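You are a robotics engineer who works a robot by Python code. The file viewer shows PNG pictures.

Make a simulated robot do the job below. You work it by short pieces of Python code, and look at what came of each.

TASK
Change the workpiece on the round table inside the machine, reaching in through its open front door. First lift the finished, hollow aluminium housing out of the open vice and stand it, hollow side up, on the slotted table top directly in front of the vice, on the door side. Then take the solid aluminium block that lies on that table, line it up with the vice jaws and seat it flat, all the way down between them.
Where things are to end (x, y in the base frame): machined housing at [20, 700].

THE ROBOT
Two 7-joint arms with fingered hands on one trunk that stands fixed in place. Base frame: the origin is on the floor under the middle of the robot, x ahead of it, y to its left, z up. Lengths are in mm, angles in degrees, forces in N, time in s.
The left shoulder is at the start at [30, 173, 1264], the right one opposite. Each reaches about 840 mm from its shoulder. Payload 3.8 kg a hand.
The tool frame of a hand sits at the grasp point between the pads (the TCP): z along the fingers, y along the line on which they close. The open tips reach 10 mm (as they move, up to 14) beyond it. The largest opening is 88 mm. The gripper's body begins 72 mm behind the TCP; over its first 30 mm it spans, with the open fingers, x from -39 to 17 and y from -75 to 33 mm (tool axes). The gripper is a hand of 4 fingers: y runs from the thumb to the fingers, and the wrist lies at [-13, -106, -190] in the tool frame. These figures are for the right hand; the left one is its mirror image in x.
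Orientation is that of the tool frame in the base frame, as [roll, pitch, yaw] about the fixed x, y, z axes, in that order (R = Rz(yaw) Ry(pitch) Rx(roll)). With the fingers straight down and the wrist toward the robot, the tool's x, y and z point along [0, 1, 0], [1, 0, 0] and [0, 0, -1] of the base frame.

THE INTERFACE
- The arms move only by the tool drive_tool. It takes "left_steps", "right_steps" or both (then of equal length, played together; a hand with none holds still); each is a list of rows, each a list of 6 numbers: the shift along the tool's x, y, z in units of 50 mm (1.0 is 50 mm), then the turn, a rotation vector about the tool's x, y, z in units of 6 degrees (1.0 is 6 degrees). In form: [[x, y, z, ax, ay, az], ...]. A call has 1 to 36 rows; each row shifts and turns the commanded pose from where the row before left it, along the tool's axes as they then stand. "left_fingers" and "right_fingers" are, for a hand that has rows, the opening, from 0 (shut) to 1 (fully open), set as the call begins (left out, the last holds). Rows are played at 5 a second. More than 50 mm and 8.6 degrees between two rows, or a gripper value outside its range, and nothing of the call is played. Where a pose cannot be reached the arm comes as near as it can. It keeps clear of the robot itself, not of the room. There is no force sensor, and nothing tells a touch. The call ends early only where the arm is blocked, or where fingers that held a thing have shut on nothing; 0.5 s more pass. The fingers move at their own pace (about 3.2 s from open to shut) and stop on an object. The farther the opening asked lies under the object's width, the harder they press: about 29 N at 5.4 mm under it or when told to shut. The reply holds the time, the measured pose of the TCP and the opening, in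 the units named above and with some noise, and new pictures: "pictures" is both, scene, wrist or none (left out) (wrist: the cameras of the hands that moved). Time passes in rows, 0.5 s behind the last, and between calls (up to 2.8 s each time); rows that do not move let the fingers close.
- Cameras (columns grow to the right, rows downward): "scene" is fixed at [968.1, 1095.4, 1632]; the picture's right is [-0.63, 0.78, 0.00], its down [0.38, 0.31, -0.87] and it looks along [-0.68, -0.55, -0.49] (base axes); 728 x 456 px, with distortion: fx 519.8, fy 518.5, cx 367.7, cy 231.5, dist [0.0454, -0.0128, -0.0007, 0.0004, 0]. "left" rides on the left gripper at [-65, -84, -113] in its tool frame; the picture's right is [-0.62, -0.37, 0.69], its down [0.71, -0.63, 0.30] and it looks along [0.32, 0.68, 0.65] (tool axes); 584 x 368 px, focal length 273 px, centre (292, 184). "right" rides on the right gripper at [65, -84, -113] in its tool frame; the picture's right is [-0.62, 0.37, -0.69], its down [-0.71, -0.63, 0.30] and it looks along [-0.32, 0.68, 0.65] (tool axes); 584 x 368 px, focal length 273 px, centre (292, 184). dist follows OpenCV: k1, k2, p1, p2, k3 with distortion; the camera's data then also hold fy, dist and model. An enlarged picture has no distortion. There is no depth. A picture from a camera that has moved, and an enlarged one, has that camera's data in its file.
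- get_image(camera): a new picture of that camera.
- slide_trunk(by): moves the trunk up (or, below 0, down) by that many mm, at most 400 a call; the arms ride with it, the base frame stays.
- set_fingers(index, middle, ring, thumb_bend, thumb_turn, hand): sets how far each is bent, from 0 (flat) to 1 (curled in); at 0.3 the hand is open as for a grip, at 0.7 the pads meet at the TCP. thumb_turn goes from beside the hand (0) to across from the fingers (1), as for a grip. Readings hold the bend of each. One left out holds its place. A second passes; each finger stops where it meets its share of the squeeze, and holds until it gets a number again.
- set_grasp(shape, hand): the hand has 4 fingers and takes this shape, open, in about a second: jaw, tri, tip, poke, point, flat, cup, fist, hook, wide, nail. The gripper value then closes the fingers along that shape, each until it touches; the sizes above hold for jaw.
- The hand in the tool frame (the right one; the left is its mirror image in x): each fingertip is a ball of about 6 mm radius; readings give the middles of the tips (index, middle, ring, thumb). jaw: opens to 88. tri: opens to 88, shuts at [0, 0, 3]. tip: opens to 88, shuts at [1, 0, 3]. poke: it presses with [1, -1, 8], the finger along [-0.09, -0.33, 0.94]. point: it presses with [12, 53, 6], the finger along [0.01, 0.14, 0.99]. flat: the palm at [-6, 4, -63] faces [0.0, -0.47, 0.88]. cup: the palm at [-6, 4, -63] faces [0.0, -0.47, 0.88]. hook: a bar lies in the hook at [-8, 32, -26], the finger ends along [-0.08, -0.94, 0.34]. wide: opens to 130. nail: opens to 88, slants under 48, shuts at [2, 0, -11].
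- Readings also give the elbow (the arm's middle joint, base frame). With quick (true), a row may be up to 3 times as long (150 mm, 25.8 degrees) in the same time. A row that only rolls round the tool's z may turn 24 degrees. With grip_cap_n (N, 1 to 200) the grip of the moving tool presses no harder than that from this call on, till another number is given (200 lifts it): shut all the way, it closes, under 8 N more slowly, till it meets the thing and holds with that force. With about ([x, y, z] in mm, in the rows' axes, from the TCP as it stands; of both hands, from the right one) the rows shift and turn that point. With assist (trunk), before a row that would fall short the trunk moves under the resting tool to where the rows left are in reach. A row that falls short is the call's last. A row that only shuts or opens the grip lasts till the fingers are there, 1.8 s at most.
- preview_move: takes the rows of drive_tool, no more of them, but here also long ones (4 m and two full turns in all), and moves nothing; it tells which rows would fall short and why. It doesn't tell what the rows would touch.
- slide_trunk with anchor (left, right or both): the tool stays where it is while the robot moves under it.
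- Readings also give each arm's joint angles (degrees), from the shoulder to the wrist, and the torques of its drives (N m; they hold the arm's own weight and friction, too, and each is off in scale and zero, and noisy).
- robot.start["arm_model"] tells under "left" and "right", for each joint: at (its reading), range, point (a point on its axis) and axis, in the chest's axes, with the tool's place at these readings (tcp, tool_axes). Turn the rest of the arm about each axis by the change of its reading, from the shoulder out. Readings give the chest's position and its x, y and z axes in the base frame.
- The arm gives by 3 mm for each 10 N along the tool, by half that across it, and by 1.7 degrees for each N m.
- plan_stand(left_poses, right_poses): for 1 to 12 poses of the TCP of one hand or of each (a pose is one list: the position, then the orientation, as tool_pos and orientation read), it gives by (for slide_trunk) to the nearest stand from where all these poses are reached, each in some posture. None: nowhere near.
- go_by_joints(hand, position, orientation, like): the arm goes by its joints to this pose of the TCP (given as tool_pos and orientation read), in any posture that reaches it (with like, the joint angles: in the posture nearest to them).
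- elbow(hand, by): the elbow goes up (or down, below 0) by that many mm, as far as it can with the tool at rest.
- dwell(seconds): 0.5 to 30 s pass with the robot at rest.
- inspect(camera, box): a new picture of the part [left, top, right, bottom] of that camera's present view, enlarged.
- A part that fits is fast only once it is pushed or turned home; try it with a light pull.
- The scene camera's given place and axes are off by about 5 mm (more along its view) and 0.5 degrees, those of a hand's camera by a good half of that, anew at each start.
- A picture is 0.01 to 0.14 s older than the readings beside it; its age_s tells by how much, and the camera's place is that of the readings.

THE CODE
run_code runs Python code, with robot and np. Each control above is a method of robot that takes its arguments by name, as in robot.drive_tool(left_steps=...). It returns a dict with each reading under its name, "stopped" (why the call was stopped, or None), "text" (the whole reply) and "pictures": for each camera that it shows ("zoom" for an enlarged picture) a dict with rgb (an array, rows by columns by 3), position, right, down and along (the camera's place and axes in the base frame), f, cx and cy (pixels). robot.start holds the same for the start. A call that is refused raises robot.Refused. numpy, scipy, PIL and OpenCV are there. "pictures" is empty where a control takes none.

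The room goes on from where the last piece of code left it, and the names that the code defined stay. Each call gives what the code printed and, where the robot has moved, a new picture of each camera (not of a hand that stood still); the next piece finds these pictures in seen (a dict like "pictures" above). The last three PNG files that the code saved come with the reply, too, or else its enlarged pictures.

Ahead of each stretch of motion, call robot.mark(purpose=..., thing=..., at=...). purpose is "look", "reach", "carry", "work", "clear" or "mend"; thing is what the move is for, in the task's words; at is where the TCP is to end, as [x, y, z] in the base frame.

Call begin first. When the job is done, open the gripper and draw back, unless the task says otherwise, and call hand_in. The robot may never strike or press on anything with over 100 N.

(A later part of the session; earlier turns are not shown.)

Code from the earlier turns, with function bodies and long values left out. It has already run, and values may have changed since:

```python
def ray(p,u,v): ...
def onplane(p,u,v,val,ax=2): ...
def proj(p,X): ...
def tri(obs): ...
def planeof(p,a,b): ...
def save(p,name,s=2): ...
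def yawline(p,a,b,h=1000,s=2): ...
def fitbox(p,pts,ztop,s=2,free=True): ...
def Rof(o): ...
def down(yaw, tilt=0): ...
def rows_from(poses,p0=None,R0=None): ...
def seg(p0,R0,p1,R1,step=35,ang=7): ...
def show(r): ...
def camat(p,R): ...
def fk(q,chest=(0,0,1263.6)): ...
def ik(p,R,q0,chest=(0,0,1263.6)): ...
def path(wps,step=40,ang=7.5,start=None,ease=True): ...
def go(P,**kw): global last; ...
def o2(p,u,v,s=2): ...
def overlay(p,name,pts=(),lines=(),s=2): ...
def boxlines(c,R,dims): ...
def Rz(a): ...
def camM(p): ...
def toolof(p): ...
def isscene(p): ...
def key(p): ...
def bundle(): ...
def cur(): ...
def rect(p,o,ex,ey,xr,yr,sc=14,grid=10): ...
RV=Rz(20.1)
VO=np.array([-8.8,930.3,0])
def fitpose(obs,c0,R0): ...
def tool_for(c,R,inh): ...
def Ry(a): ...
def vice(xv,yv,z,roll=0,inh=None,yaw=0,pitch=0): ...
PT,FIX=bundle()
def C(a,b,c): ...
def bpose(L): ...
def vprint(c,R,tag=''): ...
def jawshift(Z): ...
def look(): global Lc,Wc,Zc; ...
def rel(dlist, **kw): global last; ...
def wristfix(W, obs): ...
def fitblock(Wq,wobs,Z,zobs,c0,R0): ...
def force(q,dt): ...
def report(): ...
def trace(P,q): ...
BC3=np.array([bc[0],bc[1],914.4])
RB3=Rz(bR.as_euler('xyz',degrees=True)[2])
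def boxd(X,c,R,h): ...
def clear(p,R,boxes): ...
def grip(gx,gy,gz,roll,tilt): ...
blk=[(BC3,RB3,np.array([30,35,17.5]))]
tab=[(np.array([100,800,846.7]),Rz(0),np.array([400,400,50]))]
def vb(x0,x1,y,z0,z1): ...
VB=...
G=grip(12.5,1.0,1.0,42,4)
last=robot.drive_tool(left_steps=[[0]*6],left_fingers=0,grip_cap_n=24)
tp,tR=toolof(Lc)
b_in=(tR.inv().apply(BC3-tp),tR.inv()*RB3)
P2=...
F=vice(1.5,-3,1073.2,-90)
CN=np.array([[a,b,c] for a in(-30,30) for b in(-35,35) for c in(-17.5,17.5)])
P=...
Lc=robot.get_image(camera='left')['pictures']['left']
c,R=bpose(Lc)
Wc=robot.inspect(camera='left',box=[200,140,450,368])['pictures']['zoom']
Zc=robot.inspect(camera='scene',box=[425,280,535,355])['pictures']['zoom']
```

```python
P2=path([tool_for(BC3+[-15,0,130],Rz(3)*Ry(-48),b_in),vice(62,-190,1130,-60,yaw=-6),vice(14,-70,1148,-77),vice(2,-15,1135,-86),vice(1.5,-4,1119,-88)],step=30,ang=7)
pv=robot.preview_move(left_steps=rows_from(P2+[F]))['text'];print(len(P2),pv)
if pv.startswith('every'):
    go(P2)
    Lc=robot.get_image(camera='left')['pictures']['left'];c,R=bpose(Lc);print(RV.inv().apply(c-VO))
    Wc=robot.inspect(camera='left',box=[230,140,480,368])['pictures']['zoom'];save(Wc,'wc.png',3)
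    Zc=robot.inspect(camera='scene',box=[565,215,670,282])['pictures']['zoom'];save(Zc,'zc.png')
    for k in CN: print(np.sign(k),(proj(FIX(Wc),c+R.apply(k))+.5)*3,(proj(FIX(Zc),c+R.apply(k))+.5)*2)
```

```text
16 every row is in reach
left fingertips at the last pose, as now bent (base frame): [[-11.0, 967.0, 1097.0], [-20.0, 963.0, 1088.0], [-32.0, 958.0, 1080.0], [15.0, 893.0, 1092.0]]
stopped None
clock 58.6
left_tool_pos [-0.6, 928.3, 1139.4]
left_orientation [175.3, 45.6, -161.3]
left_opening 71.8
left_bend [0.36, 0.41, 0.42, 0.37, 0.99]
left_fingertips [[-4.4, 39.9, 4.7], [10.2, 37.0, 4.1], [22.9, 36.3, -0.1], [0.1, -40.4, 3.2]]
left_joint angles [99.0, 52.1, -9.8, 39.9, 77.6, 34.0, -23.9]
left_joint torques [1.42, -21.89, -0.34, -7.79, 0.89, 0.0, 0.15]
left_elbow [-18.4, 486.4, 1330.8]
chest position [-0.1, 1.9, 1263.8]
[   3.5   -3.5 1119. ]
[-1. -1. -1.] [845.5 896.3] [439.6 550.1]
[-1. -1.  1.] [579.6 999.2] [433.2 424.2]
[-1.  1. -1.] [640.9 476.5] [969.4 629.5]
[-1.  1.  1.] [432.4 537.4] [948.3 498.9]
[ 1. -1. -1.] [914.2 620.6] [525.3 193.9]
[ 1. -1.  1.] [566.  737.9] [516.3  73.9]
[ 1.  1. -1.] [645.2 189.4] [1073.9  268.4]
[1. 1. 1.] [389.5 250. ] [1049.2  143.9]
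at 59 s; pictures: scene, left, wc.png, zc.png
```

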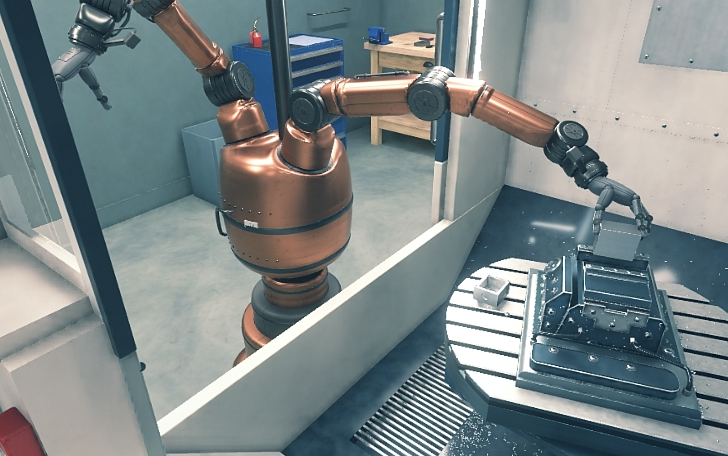

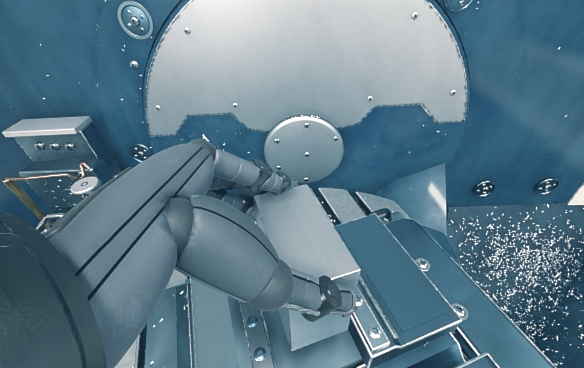

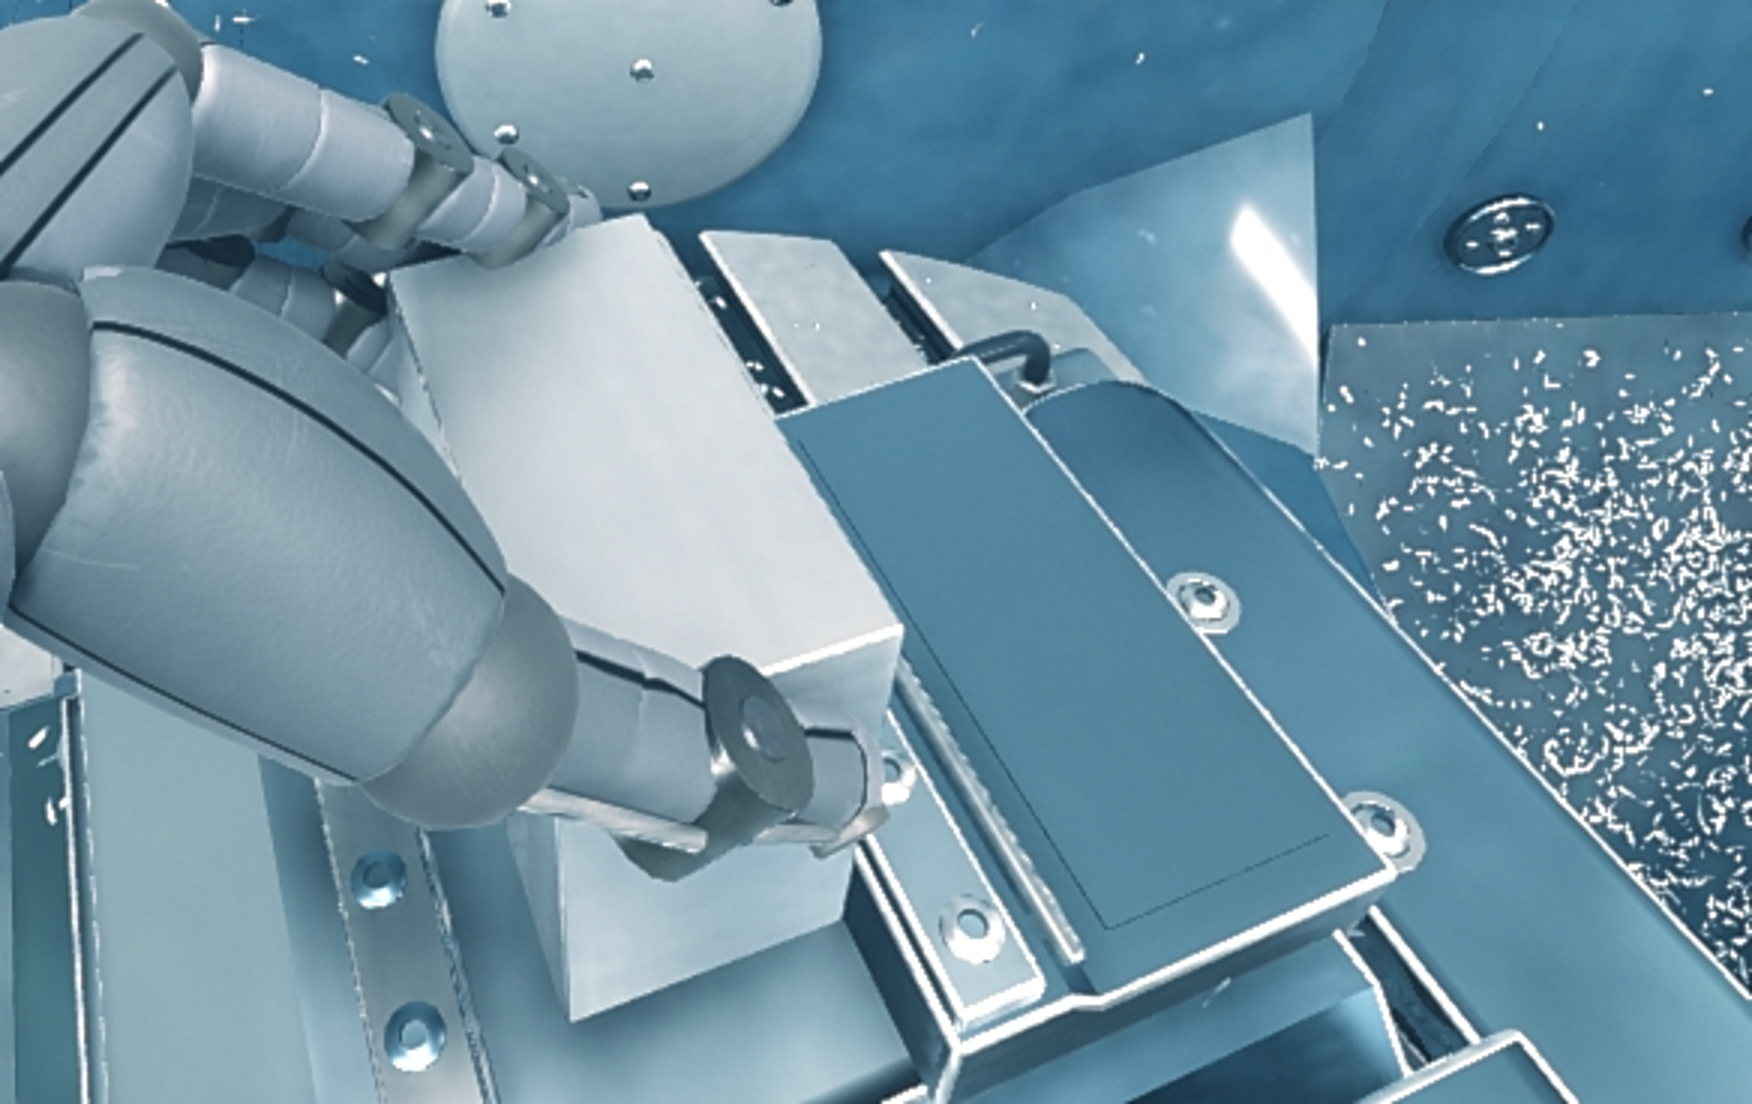

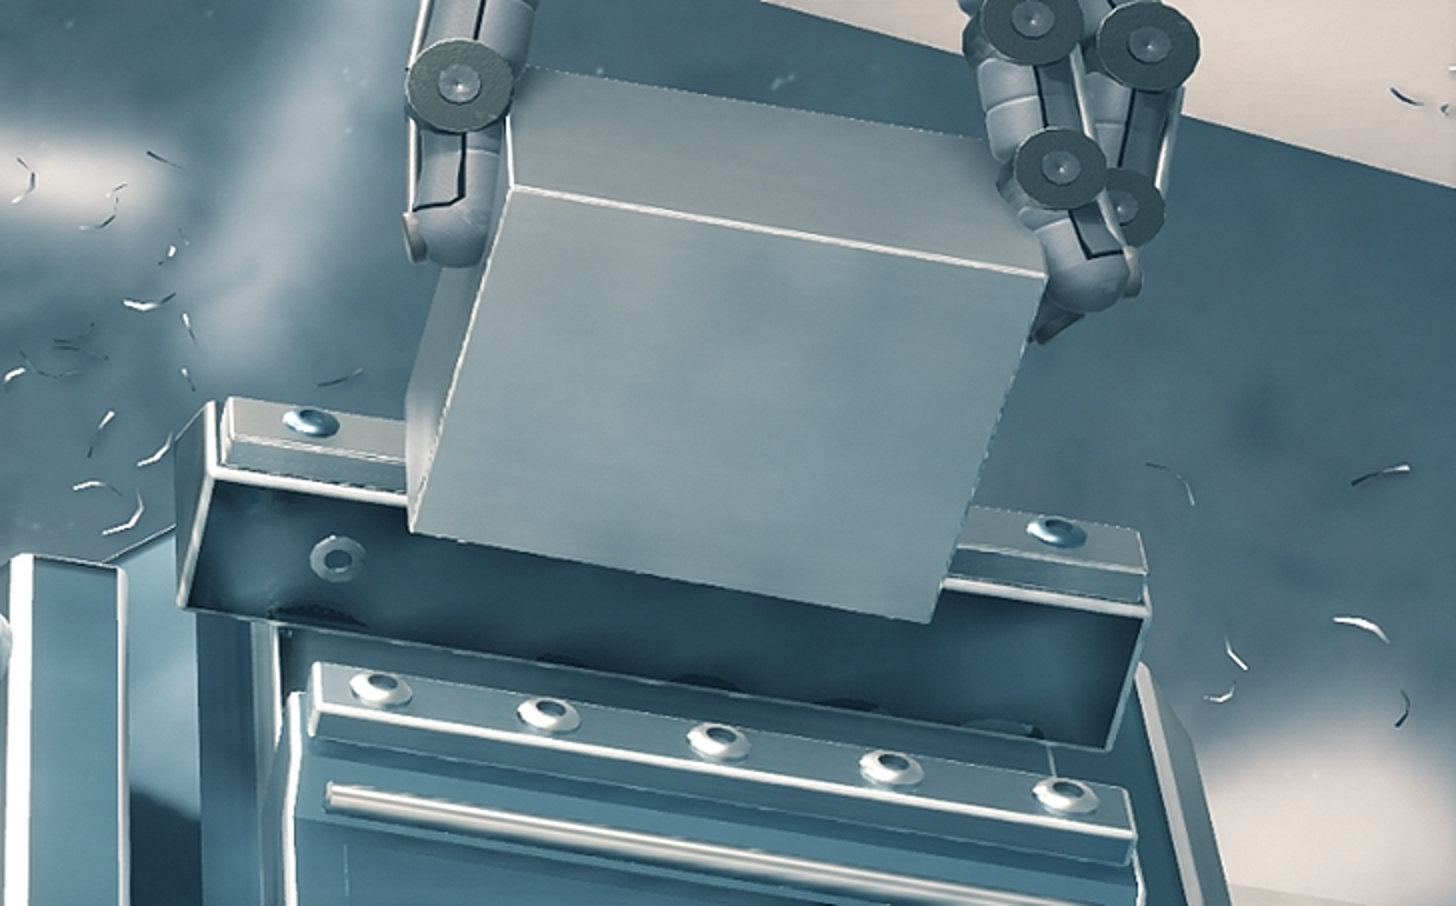

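```python
Wq=wristfix(Wc,dict(nb1=(971,924),fb1=(413,1035),fb2=(377,876),pb3=(1206,596),pb2=(1384,824)))
bc,bR=fitblock(Wq,{(1,-1,-1):(902,627),(1,1,-1):(642,214),(1,1,1):(387,275),(-1,-1,1):(572,1021),(-1,-1,-1):(841,917)},Zc,{(1,-1,-1):(512,188),(1,1,-1):(1046,276),(-1,-1,-1):(412,529),(-1,1,-1):(930,623)},c,R)
print(RV.inv().apply(bc-VO),(RV.inv()*bR*Ry(90)).as_euler('xyz',degrees=True))
tp,tR=toolof(Lc);b_in=(tR.inv().apply(bc-tp),tR.inv()*bR)
F=vice(1.8,-2,1073.0,-90);print(F[0],F[1].as_euler('xyz',degrees=True),clear(*F,VB))
P=[vice(2.2,-4,1112,-89.5,pitch=0),vice(1.8,-2.5,1100,-90),vice(1.8,-2,1088,-90),vice(1.8,-2,1080,-90),vice(1.8,-2,1075.5,-90),vice(1.8,-2,1072.3,-90)]
print(np.array(rows_from(P))*[50,50,50,6,6,6]);print(robot.preview_move(left_steps=rows_from(P))['text'])
TQ1=np.array(last['left_joint torques'])
```

```text
wrist corr [3.14, -13.41, -4.88, 0.35, -1.44, 3.75] 52.158526338410525
res [-2.2 -5.8 -2.8 -2.8 -1.3 -3.2 -0.4 -5.5 -2.1 -5.4 -5.4  3.1 -6.4  0.2
 -5.5  4.2 -6.7  0.9]
[  -2.1  -12.3 1112.8] [-1.8  2.   4.9]
[  -0.5  938.4 1099.8] [ 172.1   47.4 -168.4] [28.2 23.4 18.2 22.1]
[[-2.6  6.4  3.7  2.2 -1.8  4.7]
 [ 9.3  0.4  7.6 -0.1 -0.5 -0. ]
 [ 8.9 -0.6  8.1  0.   0.   0. ]
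 [ 5.9 -0.7  5.4  0.   0.   0. ]
 [ 3.3 -0.4  3.   0.   0.   0. ]
 [ 2.4 -0.3  2.1  0.   0.   0. ]]
every row is in reach
left fingertips at the last pose, as now bent (base frame): [[-6.0, 977.0, 1105.0], [-16.0, 972.0, 1094.0], [-27.0, 969.0, 1087.0], [13.0, 900.0, 1095.0]]
at 59 s; pictures: scene
```

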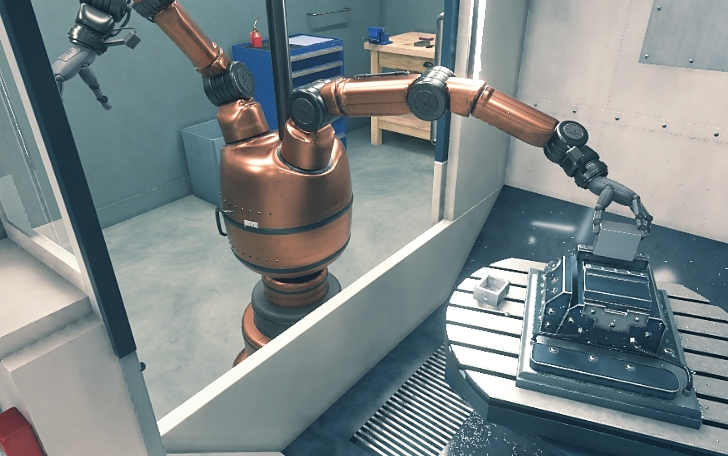

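```python
for k in ('nb1','fb1','fb2','pb1','pb2','pb3'): print(k,(proj(FIX(Wc),PT[k])+.5)*3)
Wq=wristfix(Wc,dict(nb1=(971,924),fb1=(413,1035),fb2=(377,876),njaw_top=(955,1052)))
bc,bR=fitblock(Wq,{(1,-1,-1):(902,627),(1,1,-1):(642,214),(1,1,1):(387,275),(-1,-1,1):(572,1021),(-1,-1,-1):(841,917)},Zc,{(1,-1,-1):(512,188),(1,1,-1):(1046,276),(-1,-1,-1):(412,529),(-1,1,-1):(930,623)},c,R)
print(RV.inv().apply(bc-VO),(RV.inv()*bR*Ry(90)).as_euler('xyz',degrees=True))
tp,tR=toolof(Lc);b_in=(tR.inv().apply(bc-tp),tR.inv()*bR)
F=vice(1.8,-2,1073.0,-90);print(F[0],F[1].as_euler('xyz',degrees=True),clear(*F,VB))
P=[vice(2.2,-4,1112,-90,pitch=0),vice(1.8,-2.5,1100,-90),vice(1.8,-2,1088,-90),vice(1.8,-2,1080,-90),vice(1.8,-2,1075.5,-90),vice(1.8,-2,1072.3,-90)]
print(np.array(rows_from(P))*[50,50,50,6,6,6]);print(robot.preview_move(left_steps=rows_from(P))['text'])
```

```text
nb1 [976.  934.3]
fb1 [ 452.8 1242. ]
fb2 [ 408.9 1047.9]
pb1 [1682.  1182.3]
pb2 [1386.7  832.6]
pb3 [1206.6  599.9]
wrist corr [2.86, -10.48, -8.15, 0.53, -1.72, 5.07] 43.19476158736154
res [-1.9 -4.7 -2.1 -3.2 -1.4 -3.5 -0.5 -3.7 -1.1 -3.6 -4.   2.6 -5.2 -0.1
 -4.3  4.3 -5.6  1.1]
[  -3.1  -11.1 1112.2] [-2.1  0.8  5.1]
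[   1.4  937.5 1100.2] [ 171.9   46.1 -168.8] [28.1 22.8 20.1 21.3]
[[-3.9  4.9  4.2  2.2 -1.1  5.1]
 [ 9.1  0.3  8.   0.   0.   0. ]
 [ 8.7 -0.7  8.2  0.   0.   0. ]
 [ 5.8 -0.8  5.5  0.   0.   0. ]
 [ 3.2 -0.4  3.1  0.   0.   0. ]
 [ 2.3 -0.3  2.2  0.   0.   0. ]]
every row is in reach
left fingertips at the last pose, as now bent (base frame): [[-4.0, 976.0, 1105.0], [-14.0, 971.0, 1095.0], [-25.0, 968.0, 1088.0], [15.0, 899.0, 1095.0]]
at 59 s; pictures: scene
```

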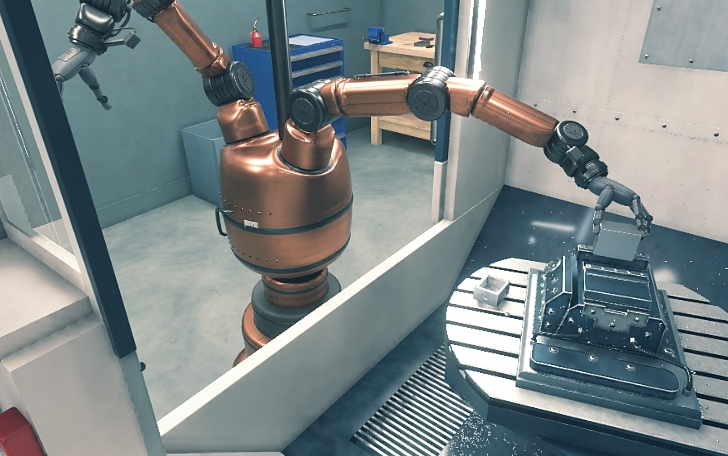

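```python
Wq=wristfix(Wc,dict(nb1=(971,924),fb2=(413,1035),pb3=(1206,596),pb2=(1384,824),njaw_top=(955,1052)))
bc,bR=fitblock(Wq,{(1,-1,-1):(902,627),(1,1,-1):(642,214),(1,1,1):(387,275),(-1,-1,1):(572,1021),(-1,-1,-1):(841,917)},Zc,{(1,-1,-1):(512,188),(1,1,-1):(1046,276),(-1,-1,-1):(412,529),(-1,1,-1):(930,623)},c,R)
print(RV.inv().apply(bc-VO),(RV.inv()*bR*Ry(90)).as_euler('xyz',degrees=True))
tp,tR=toolof(Lc);b_in=(tR.inv().apply(bc-tp),tR.inv()*bR)
F=vice(1.8,-2,1073.0,-90);print(F[0],F[1].as_euler('xyz',degrees=True),clear(*F,VB))
P=[vice(2.2,-4,1112,-90,pitch=0),vice(1.8,-2.5,1100,-90),vice(1.8,-2,1088,-90),vice(1.8,-2,1080,-90),vice(1.8,-2,1075.5,-90),vice(1.8,-2,1072.3,-90)]
print(np.array(rows_from(P))*[50,50,50,6,6,6]);print(robot.preview_move(left_steps=rows_from(P))['text'])
```

```text
wrist corr [0.49, -1.5, 1.24, -0.07, 0.12, 0.07] 2.1691066419930394
res [ 0.1  0.3 -0.4 -0.   0.3 -0.5  0.3  0.2 -0.2  0.4  0.1 -0.3  0.6 -0.2
 -0.1  0.4 -0.   0.1]
[   1.7   -6.6 1118.5] [-1.8  3.3 -0.2]
[  -3.3  932.4 1093.9] [ 172.2   48.9 -163.3] [27.5 22.6  7.5 18.6]
[[ 4.9  1.6  3.9 -1.4 -3.4  1. ]
 [ 9.4  0.4  7.6  0.   0.   0. ]
 [ 9.1 -0.6  7.9  0.   0.   0. ]
 [ 6.  -0.7  5.2  0.   0.   0. ]
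 [ 3.4 -0.4  2.9  0.   0.   0. ]
 [ 2.4 -0.3  2.1  0.   0.   0. ]]
every row is in reach
left fingertips at the last pose, as now bent (base frame): [[-13.0, 970.0, 1099.0], [-22.0, 964.0, 1088.0], [-32.0, 960.0, 1081.0], [14.0, 895.0, 1089.0]]
at 59 s; pictures: scene
```

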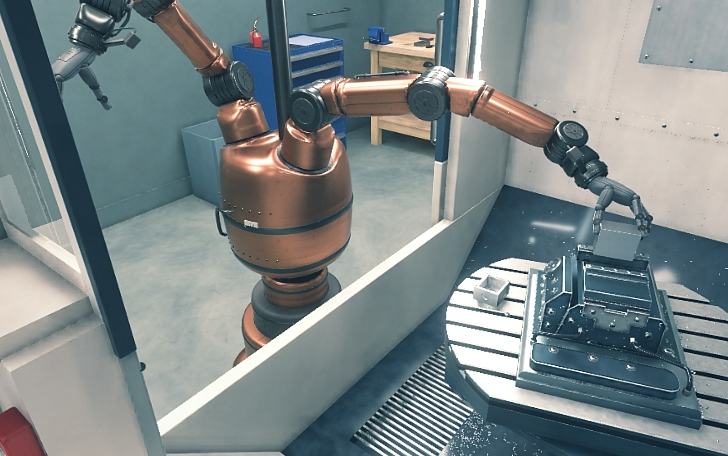

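```python
robot.mark(purpose='carry',thing='solid aluminium block',at=[float(a) for a in F[0]])
go(P)
print(force(last['left_joint angles'],np.array(last['left_joint torques'])-TQ1))
Lc=robot.get_image(camera='left')['pictures']['left'];c,R=bpose(Lc);print(RV.inv().apply(c-VO),(RV.inv()*R*Ry(90)).as_euler('xyz',degrees=True))
Wc=robot.inspect(camera='left',box=[200,140,450,368])['pictures']['zoom'];save(Wc,'wc.png',3)
Zc=robot.inspect(camera='scene',box=[568,225,662,285])['pictures']['zoom'];save(Zc,'zc.png')
for k in ('nb1','fb1','fb2','pb1','pb2','pb3'): print(k,(proj(FIX(Wc),PT[k])+.5)*3)
```

```text
stopped None
clock 60.1
left_tool_pos [-3.8, 930.7, 1095.1]
left_orientation [172.6, 49.1, -162.7]
left_opening 71.9
left_bend [0.36, 0.42, 0.42, 0.37, 0.99]
left_fingertips [[-3.6, 40.5, 4.4], [10.2, 37.0, 4.1], [24.0, 37.8, 1.0], [1.2, -40.3, 2.8]]
left_joint angles [101.7, 58.0, -2.7, 38.5, 86.0, 31.3, -36.2]
left_joint torques [1.79, -21.64, 0.49, -6.79, 0.83, 0.11, 0.07]
left_elbow [-30.3, 489.7, 1299.1]
chest position [-0.2, 1.8, 1263.8]
(array([-0.5, -1.4, -0.2]), array([-0.3,  0.1, -0.9, -0.6, -0.1,  0. ,  0.1]))
[   2.    -3.2 1074.4] [-0.  -0.2  0.4]
nb1 [1188.   806.1]
fb1 [ 533.8 1141.1]
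fb2 [489.2 912. ]
pb1 [1950.3 1199.7]
pb2 [1592.9  807.6]
pb3 [1385.5  559.9]
at 60 s; pictures: scene, left, wc.png, zc.png
```

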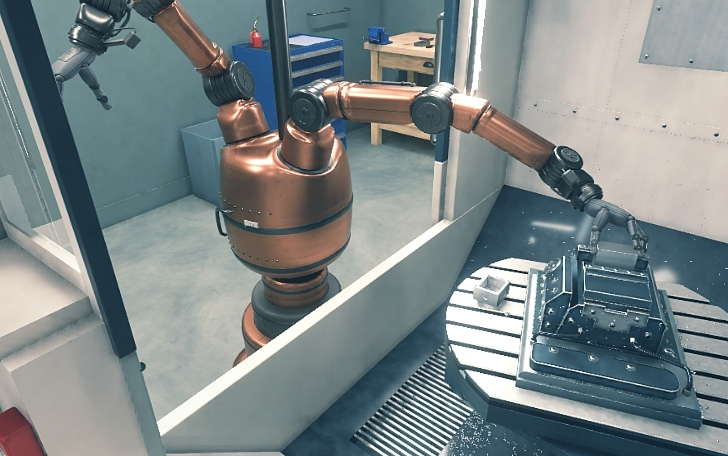

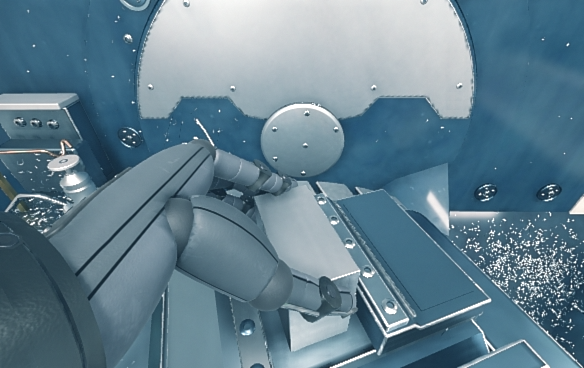

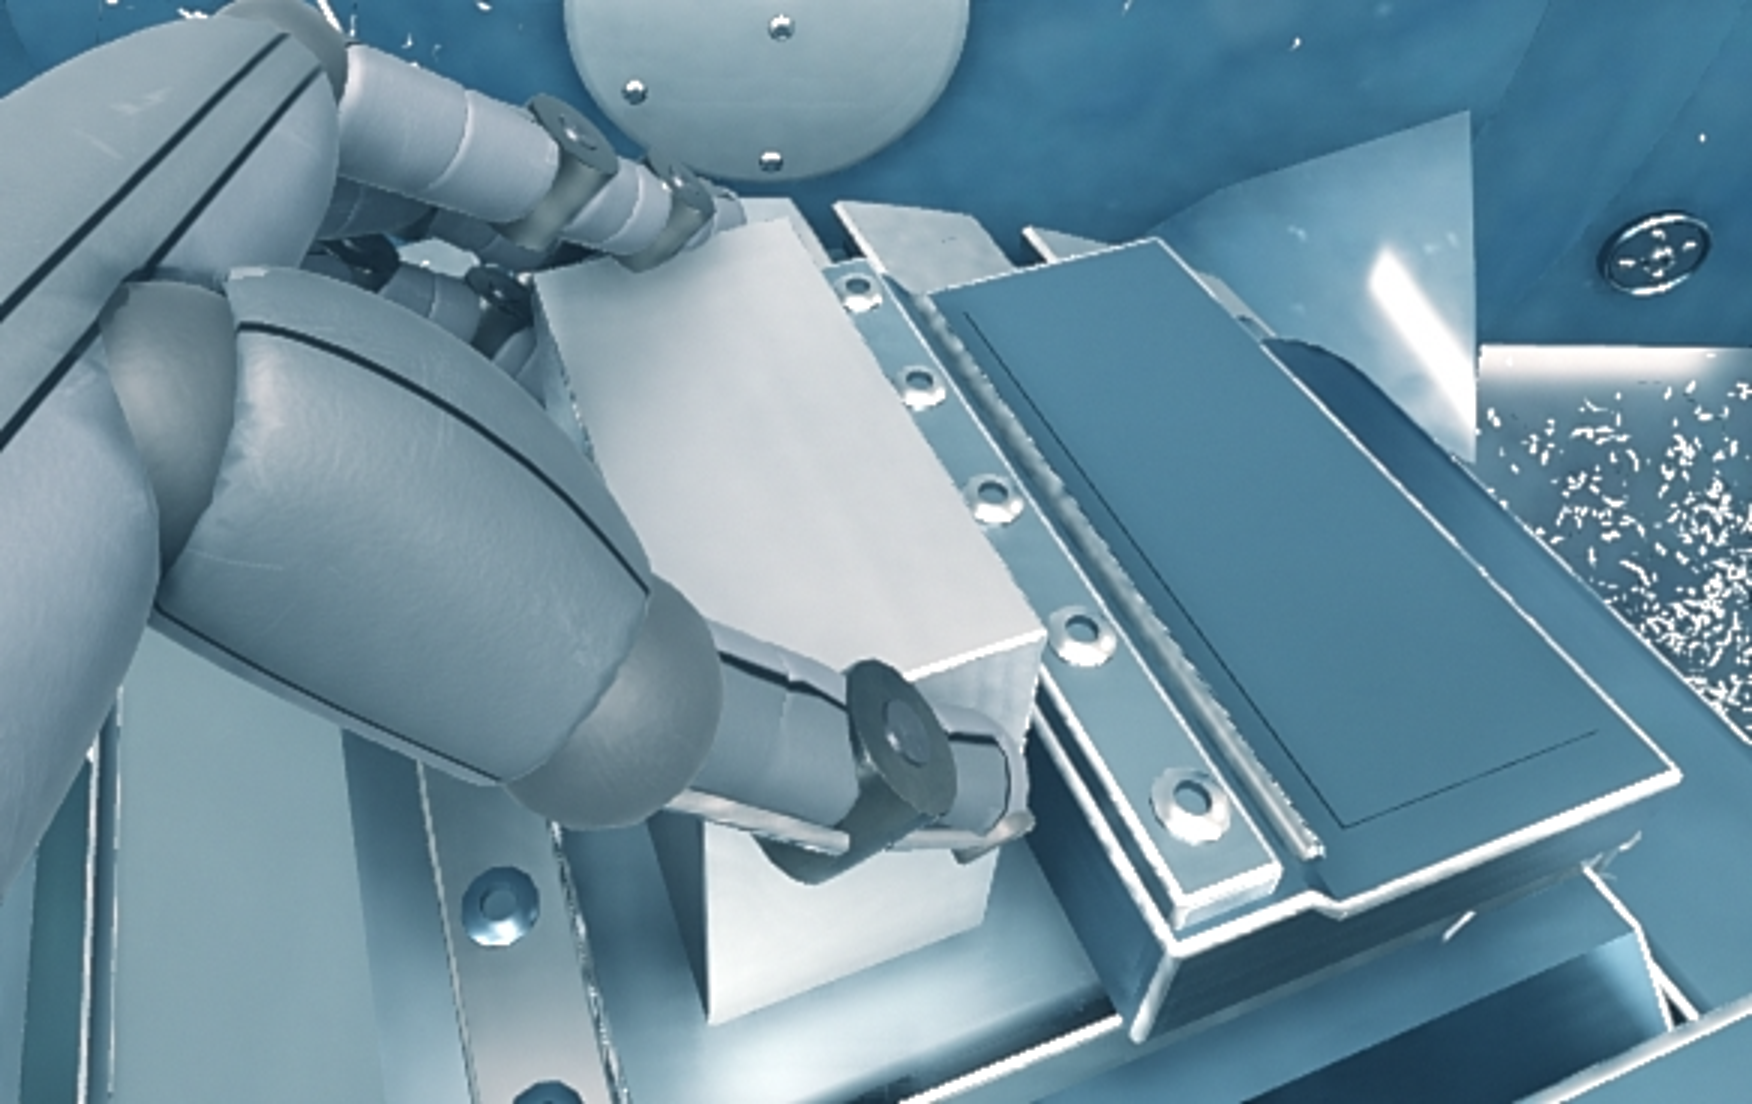

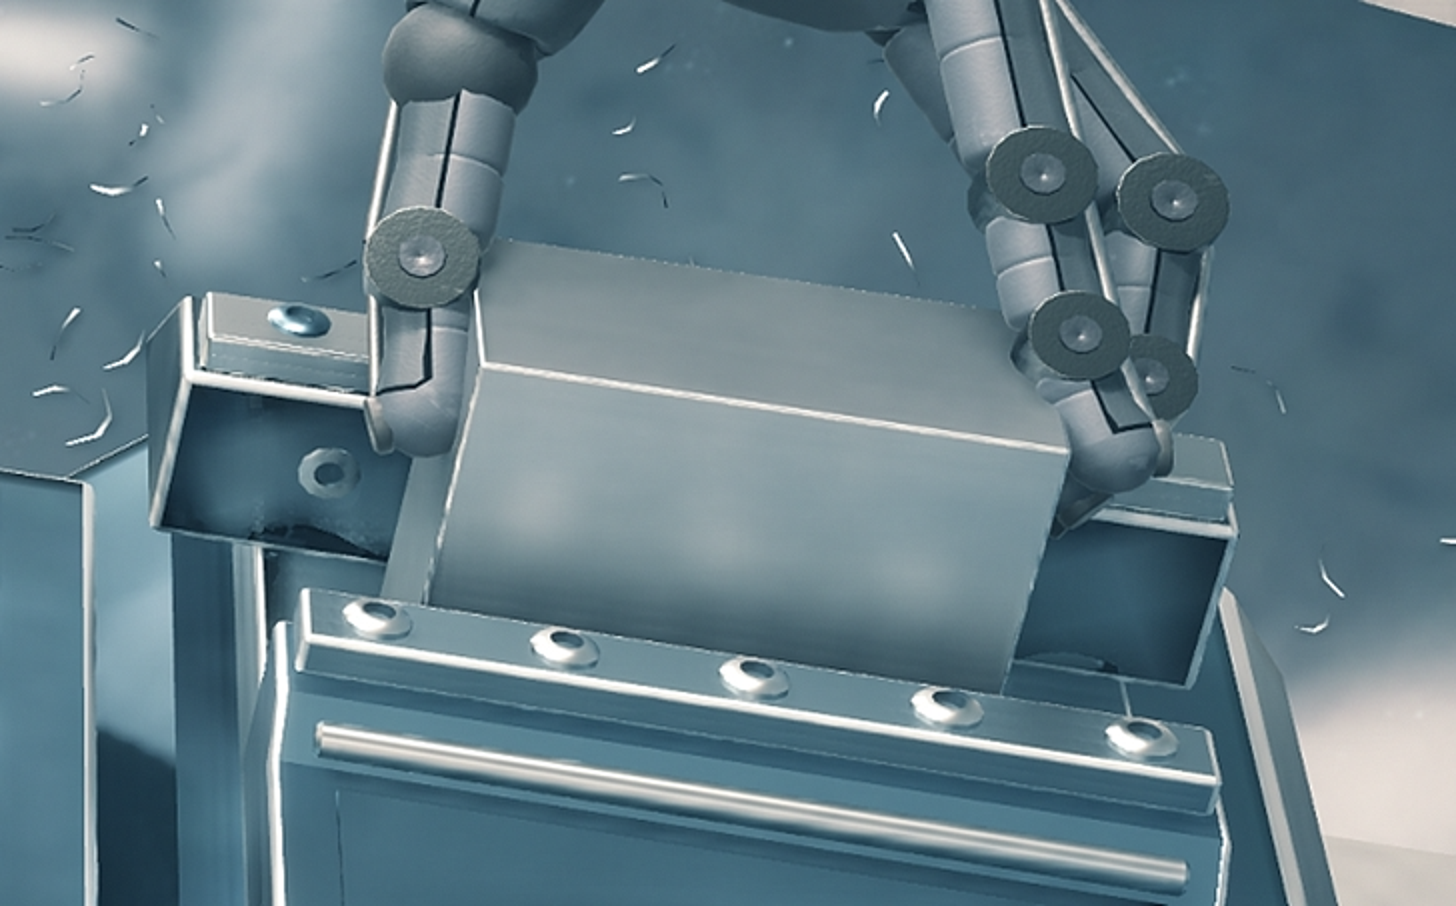

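```python
Wq=wristfix(Wc,dict(nb1=(1192,795),nb2=(1082,628),nb3=(992,493),nb4=(918,380),nb5=(856,286),fb2=(497,906)))
bc,bR=fitblock(Wq,{(1,-1,-1):(1045,632),(1,1,-1):(786,218),(1,1,1):(531,277),(-1,-1,1):(711,1025),(-1,-1,-1):(982,923)},Zc,{(1,-1,-1):(483,366),(1,1,-1):(1069,451)},c,R)
print(RV.inv().apply(bc-VO),(RV.inv()*bR*Ry(90)).as_euler('xyz',degrees=True))
dz=float(np.clip(bc[2]-1073.0,0,3))+1.2;print(dz)
rel([(0,0,-dz*0.6),(0,0,-dz)])
print(force(last['left_joint angles'],np.array(last['left_joint torques'])-TQ1))
Lc=robot.get_image(camera='left')['pictures']['left'];c,R=bpose(Lc);print(RV.inv().apply(c-VO))
Zc=robot.inspect(camera='scene',box=[568,225,662,285])['pictures']['zoom'];save(Zc,'zc.png')
```

```text
wrist corr [-0.67, -0.74, -0.12, -0.0, 0.08, -0.14] 1.4405468610322032
res [-0.1  0.  -0.5 -0.1  0.2 -0.4  0.5  0.  -0.3  0.1 -0.4 -0.1  0.1  0.3]
[   1.3   -2.  1072.8] [-0.1 -0.   0.2]
1.2
stopped None
clock 60.5
left_tool_pos [-3.9, 930.6, 1094.9]
left_orientation [172.4, 49.1, -162.9]
left_opening 71.9
left_bend [0.36, 0.42, 0.42, 0.37, 0.99]
left_fingertips [[-3.6, 40.5, 4.4], [10.2, 37.0, 4.1], [24.0, 37.8, 1.0], [1.2, -40.3, 2.8]]
left_joint angles [101.7, 58.2, -2.7, 38.3, 85.9, 31.3, -36.2]
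left_joint torques [1.8, -19.63, -0.4, -6.66, 0.53, 0.04, 0.1]
left_elbow [-31.0, 491.8, 1299.4]
chest position [-0.0, 1.5, 1263.8]
(array([-0.7, -1.3, -2.4]), array([-0.2, -0.2, -0.3,  0.2, -0. , -0. , -0. ]))
[   1.9   -3.2 1074.3]
at 61 s; pictures: scene, zc.png
```

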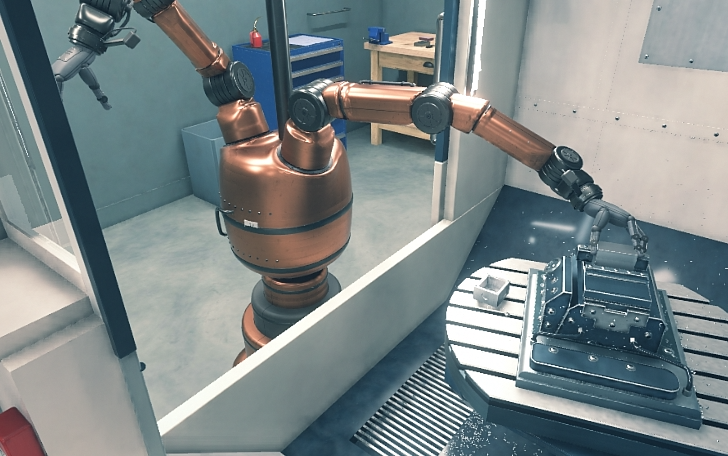

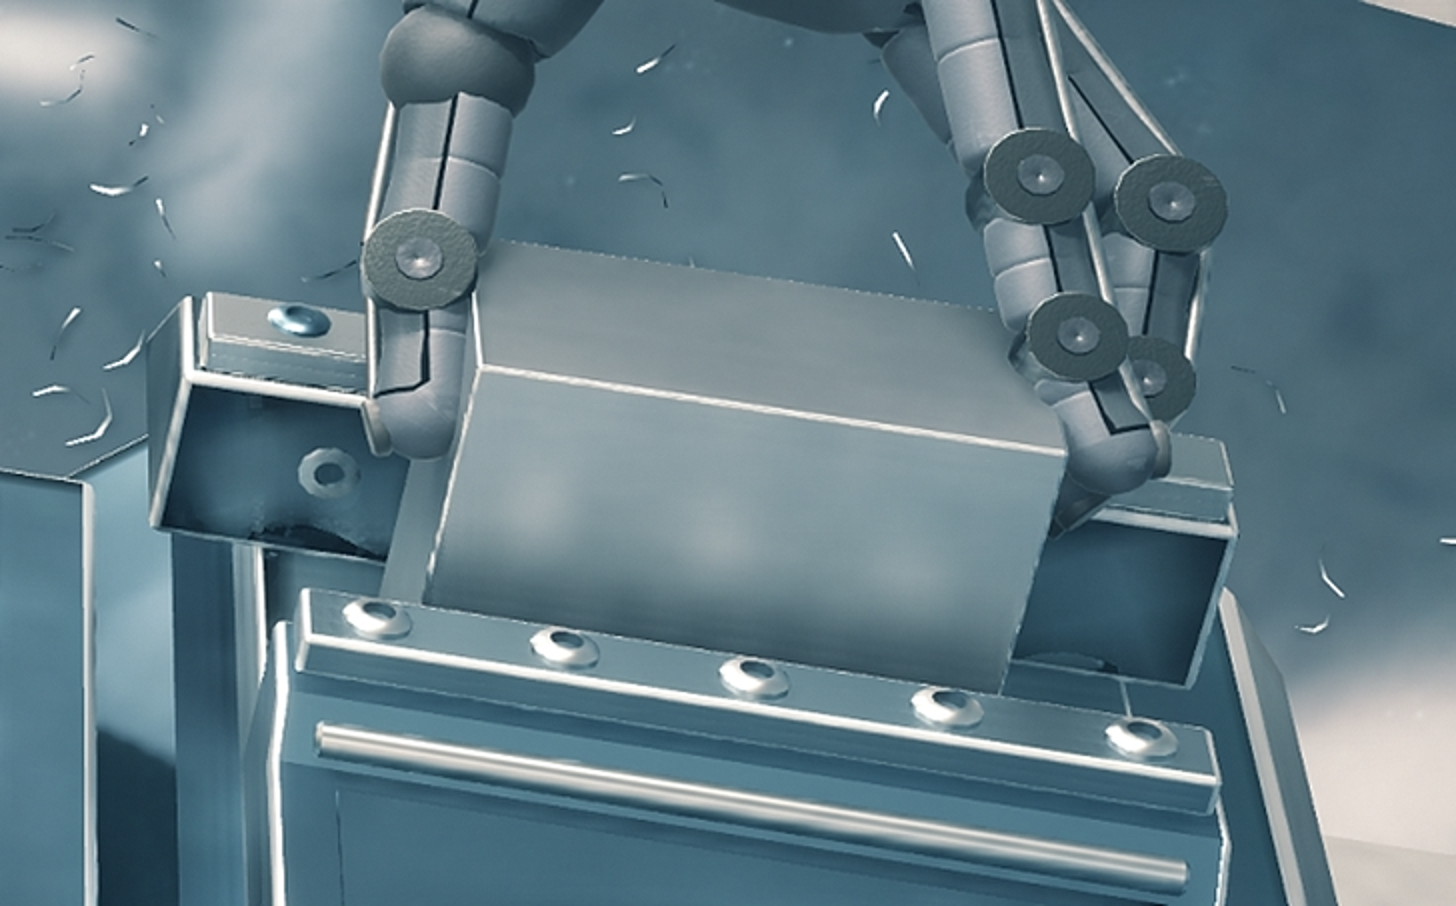

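```python
blk=[(bc,bR,np.array([30,35,17.5]))]
tp,tR=toolof(Lc);off=bc-c
print(clear(tp+off,tR,blk),clear(tp+off,tR,VB))
robot.mark(purpose='clear',thing='solid aluminium block',at=[90,640,1260])
last=robot.drive_tool(left_steps=[[0]*6],left_fingers=1);show(last)
Zc=robot.inspect(camera='scene',box=[568,225,662,285])['pictures']['zoom'];save(Zc,'zc.png')
tp,tR=cur()
P=[(tp+RV.apply([-2,0.5,6]),tR),(tp+RV.apply([-5,0.5,19]),tR)]
P+=path([(tp+RV.apply([-7,-8,55]),tR),(tp+RV.apply([-3,-90,105]),Rz(14)*Ry(-35)*down(0,8)),((90,640,1260),down(2,10))],start=P[-1],step=36)
print(np.min([clear(p+off,R,blk) for p,R in P],0),len(P),robot.preview_move(left_steps=rows_from(P))['text'])
```

```text
[5.  9.9 9.8 2.5] [28.  21.8  6.8 18.6]
stopped None
clock 62.2
left_tool_pos [-4.0, 931.4, 1092.9]
left_orientation [172.5, 49.1, -162.8]
left_opening 81.0
left_bend [0.33, 0.3, 0.3, 0.35, 0.97]
left_fingertips [[-4.4, 45.3, 2.9], [10.1, 49.9, 2.7], [23.2, 50.3, 0.2], [0.5, -49.9, 1.1]]
left_joint angles [101.6, 58.5, -2.9, 37.8, 85.7, 31.3, -35.7]
left_joint torques [1.2, -19.52, -0.07, -6.1, 0.47, 0.12, 0.0]
left_elbow [-30.0, 488.6, 1297.6]
chest position [-0.1, 1.4, 1263.8]
[ 6.7 10.3  9.8  3.3] 14 every row is in reach
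left fingertips at the last pose, as now bent (base frame): [[91.0, 686.0, 1266.0], [76.0, 689.0, 1267.0], [63.0, 688.0, 1270.0], [89.0, 591.0, 1252.0]]
at 63 s; pictures: scene, left, zc.png
```

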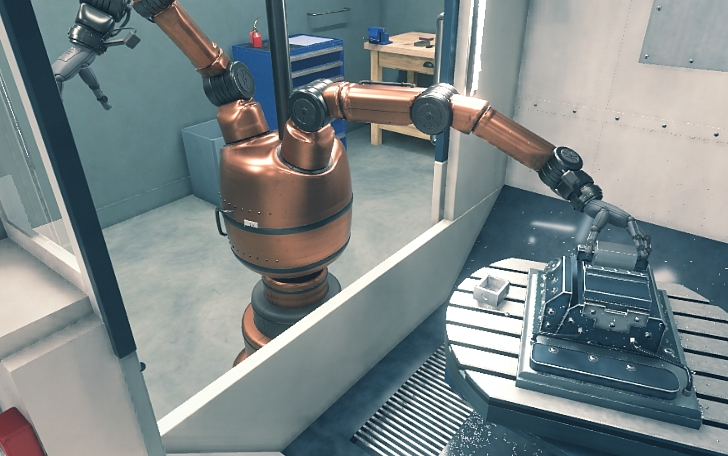

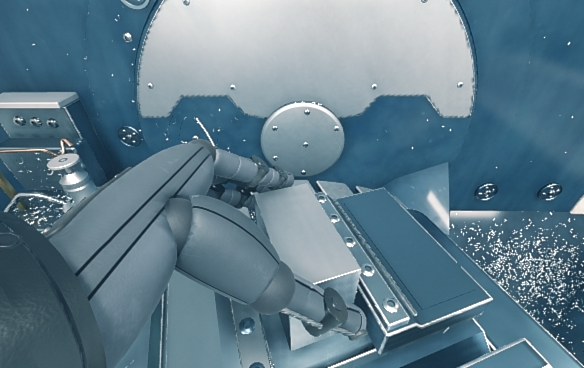

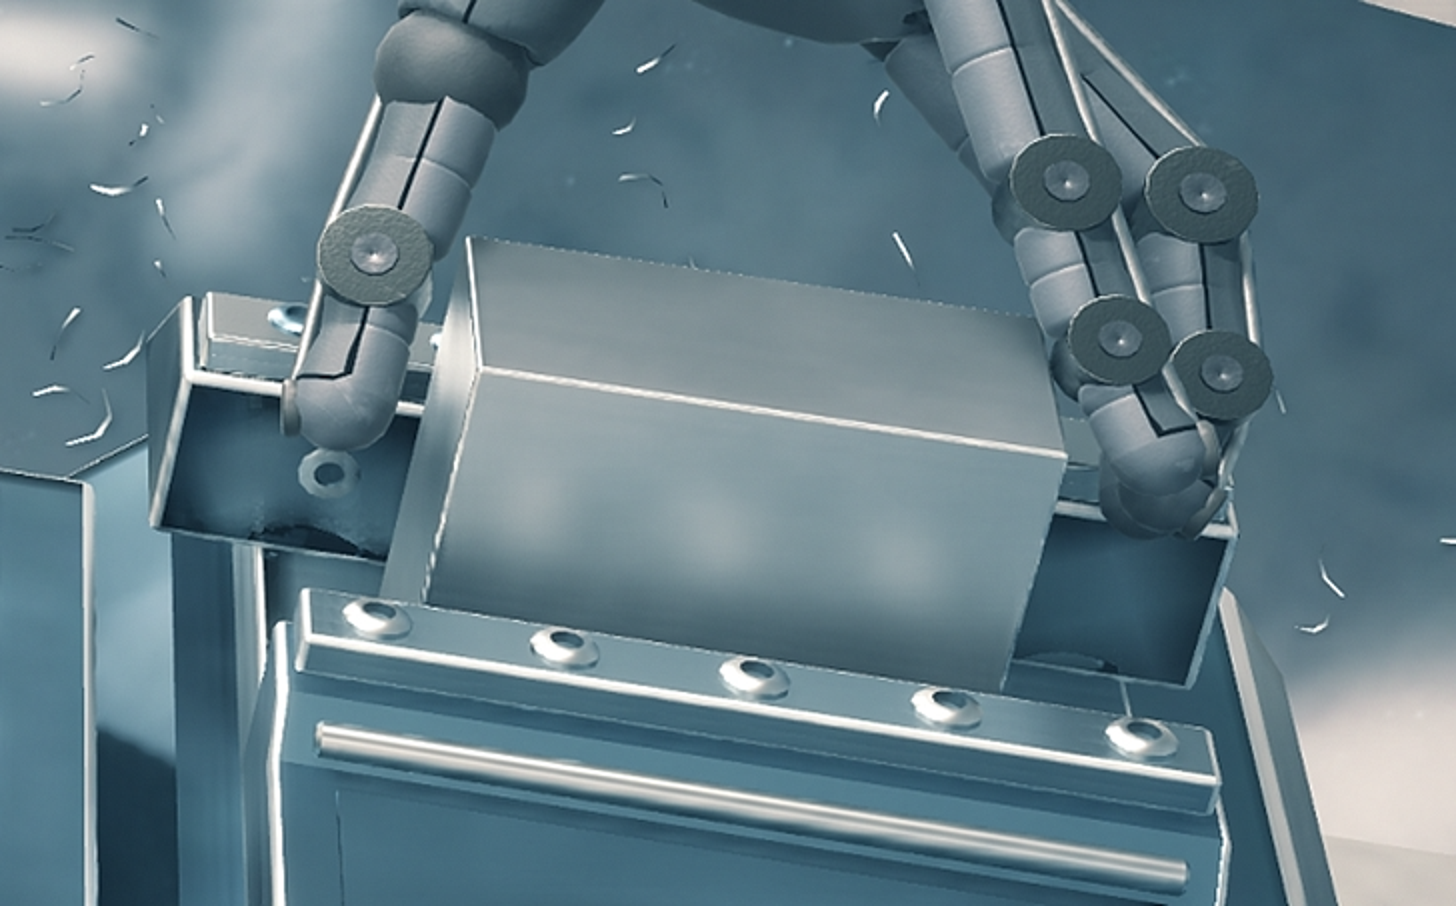

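```python
go(P)
Lc=robot.get_image(camera='left')['pictures']['left']
u=proj(Lc,bc)
Wc=robot.inspect(camera='left',box=[int(u[0]-60),int(u[1]-45),int(u[0]+60),int(u[1]+45)])['pictures']['zoom']
ideal=boxlines(VO+RV.apply([1.3,-2.2,1073]),RV,(35,70,60))
overlay(FIX(Wc),'wc.png',[],ideal)
Zc=robot.inspect(camera='scene',box=[568,225,662,285])['pictures']['zoom'];overlay(FIX(Zc),'zc.png',[],ideal);jawshift(Zc)
Zh=robot.inspect(camera='scene',box=[445,255,545,320])['pictures']['zoom'];overlay(FIX(Zh),'zh.png',[],boxlines((20,700,914.3),Rz(2.4),(70,60,35)))
```

```text
stopped None
clock 68.3
left_tool_pos [86.9, 639.5, 1261.6]
left_orientation [170.0, 0.2, -178.1]
left_opening 80.8
left_bend [0.31, 0.3, 0.3, 0.36, 0.97]
left_fingertips [[-5.7, 47.5, 2.8], [10.1, 49.9, 2.7], [23.2, 50.3, 0.2], [0.5, -49.9, 1.1]]
left_joint angles [114.4, -15.4, 28.5, 120.4, -11.5, 6.7, 20.8]
left_joint torques [-0.76, -7.14, -0.46, -5.46, 0.17, -0.61, 0.01]
left_elbow [68.1, 243.6, 1578.1]
chest position [-0.1, 1.5, 1263.8]
sliding jaw shift -0.25 0.0 0.96 fixed jaw -0.25 0.0 0.96
at 69 s; pictures: scene, left, wc.png, zc.png, zh.png
```

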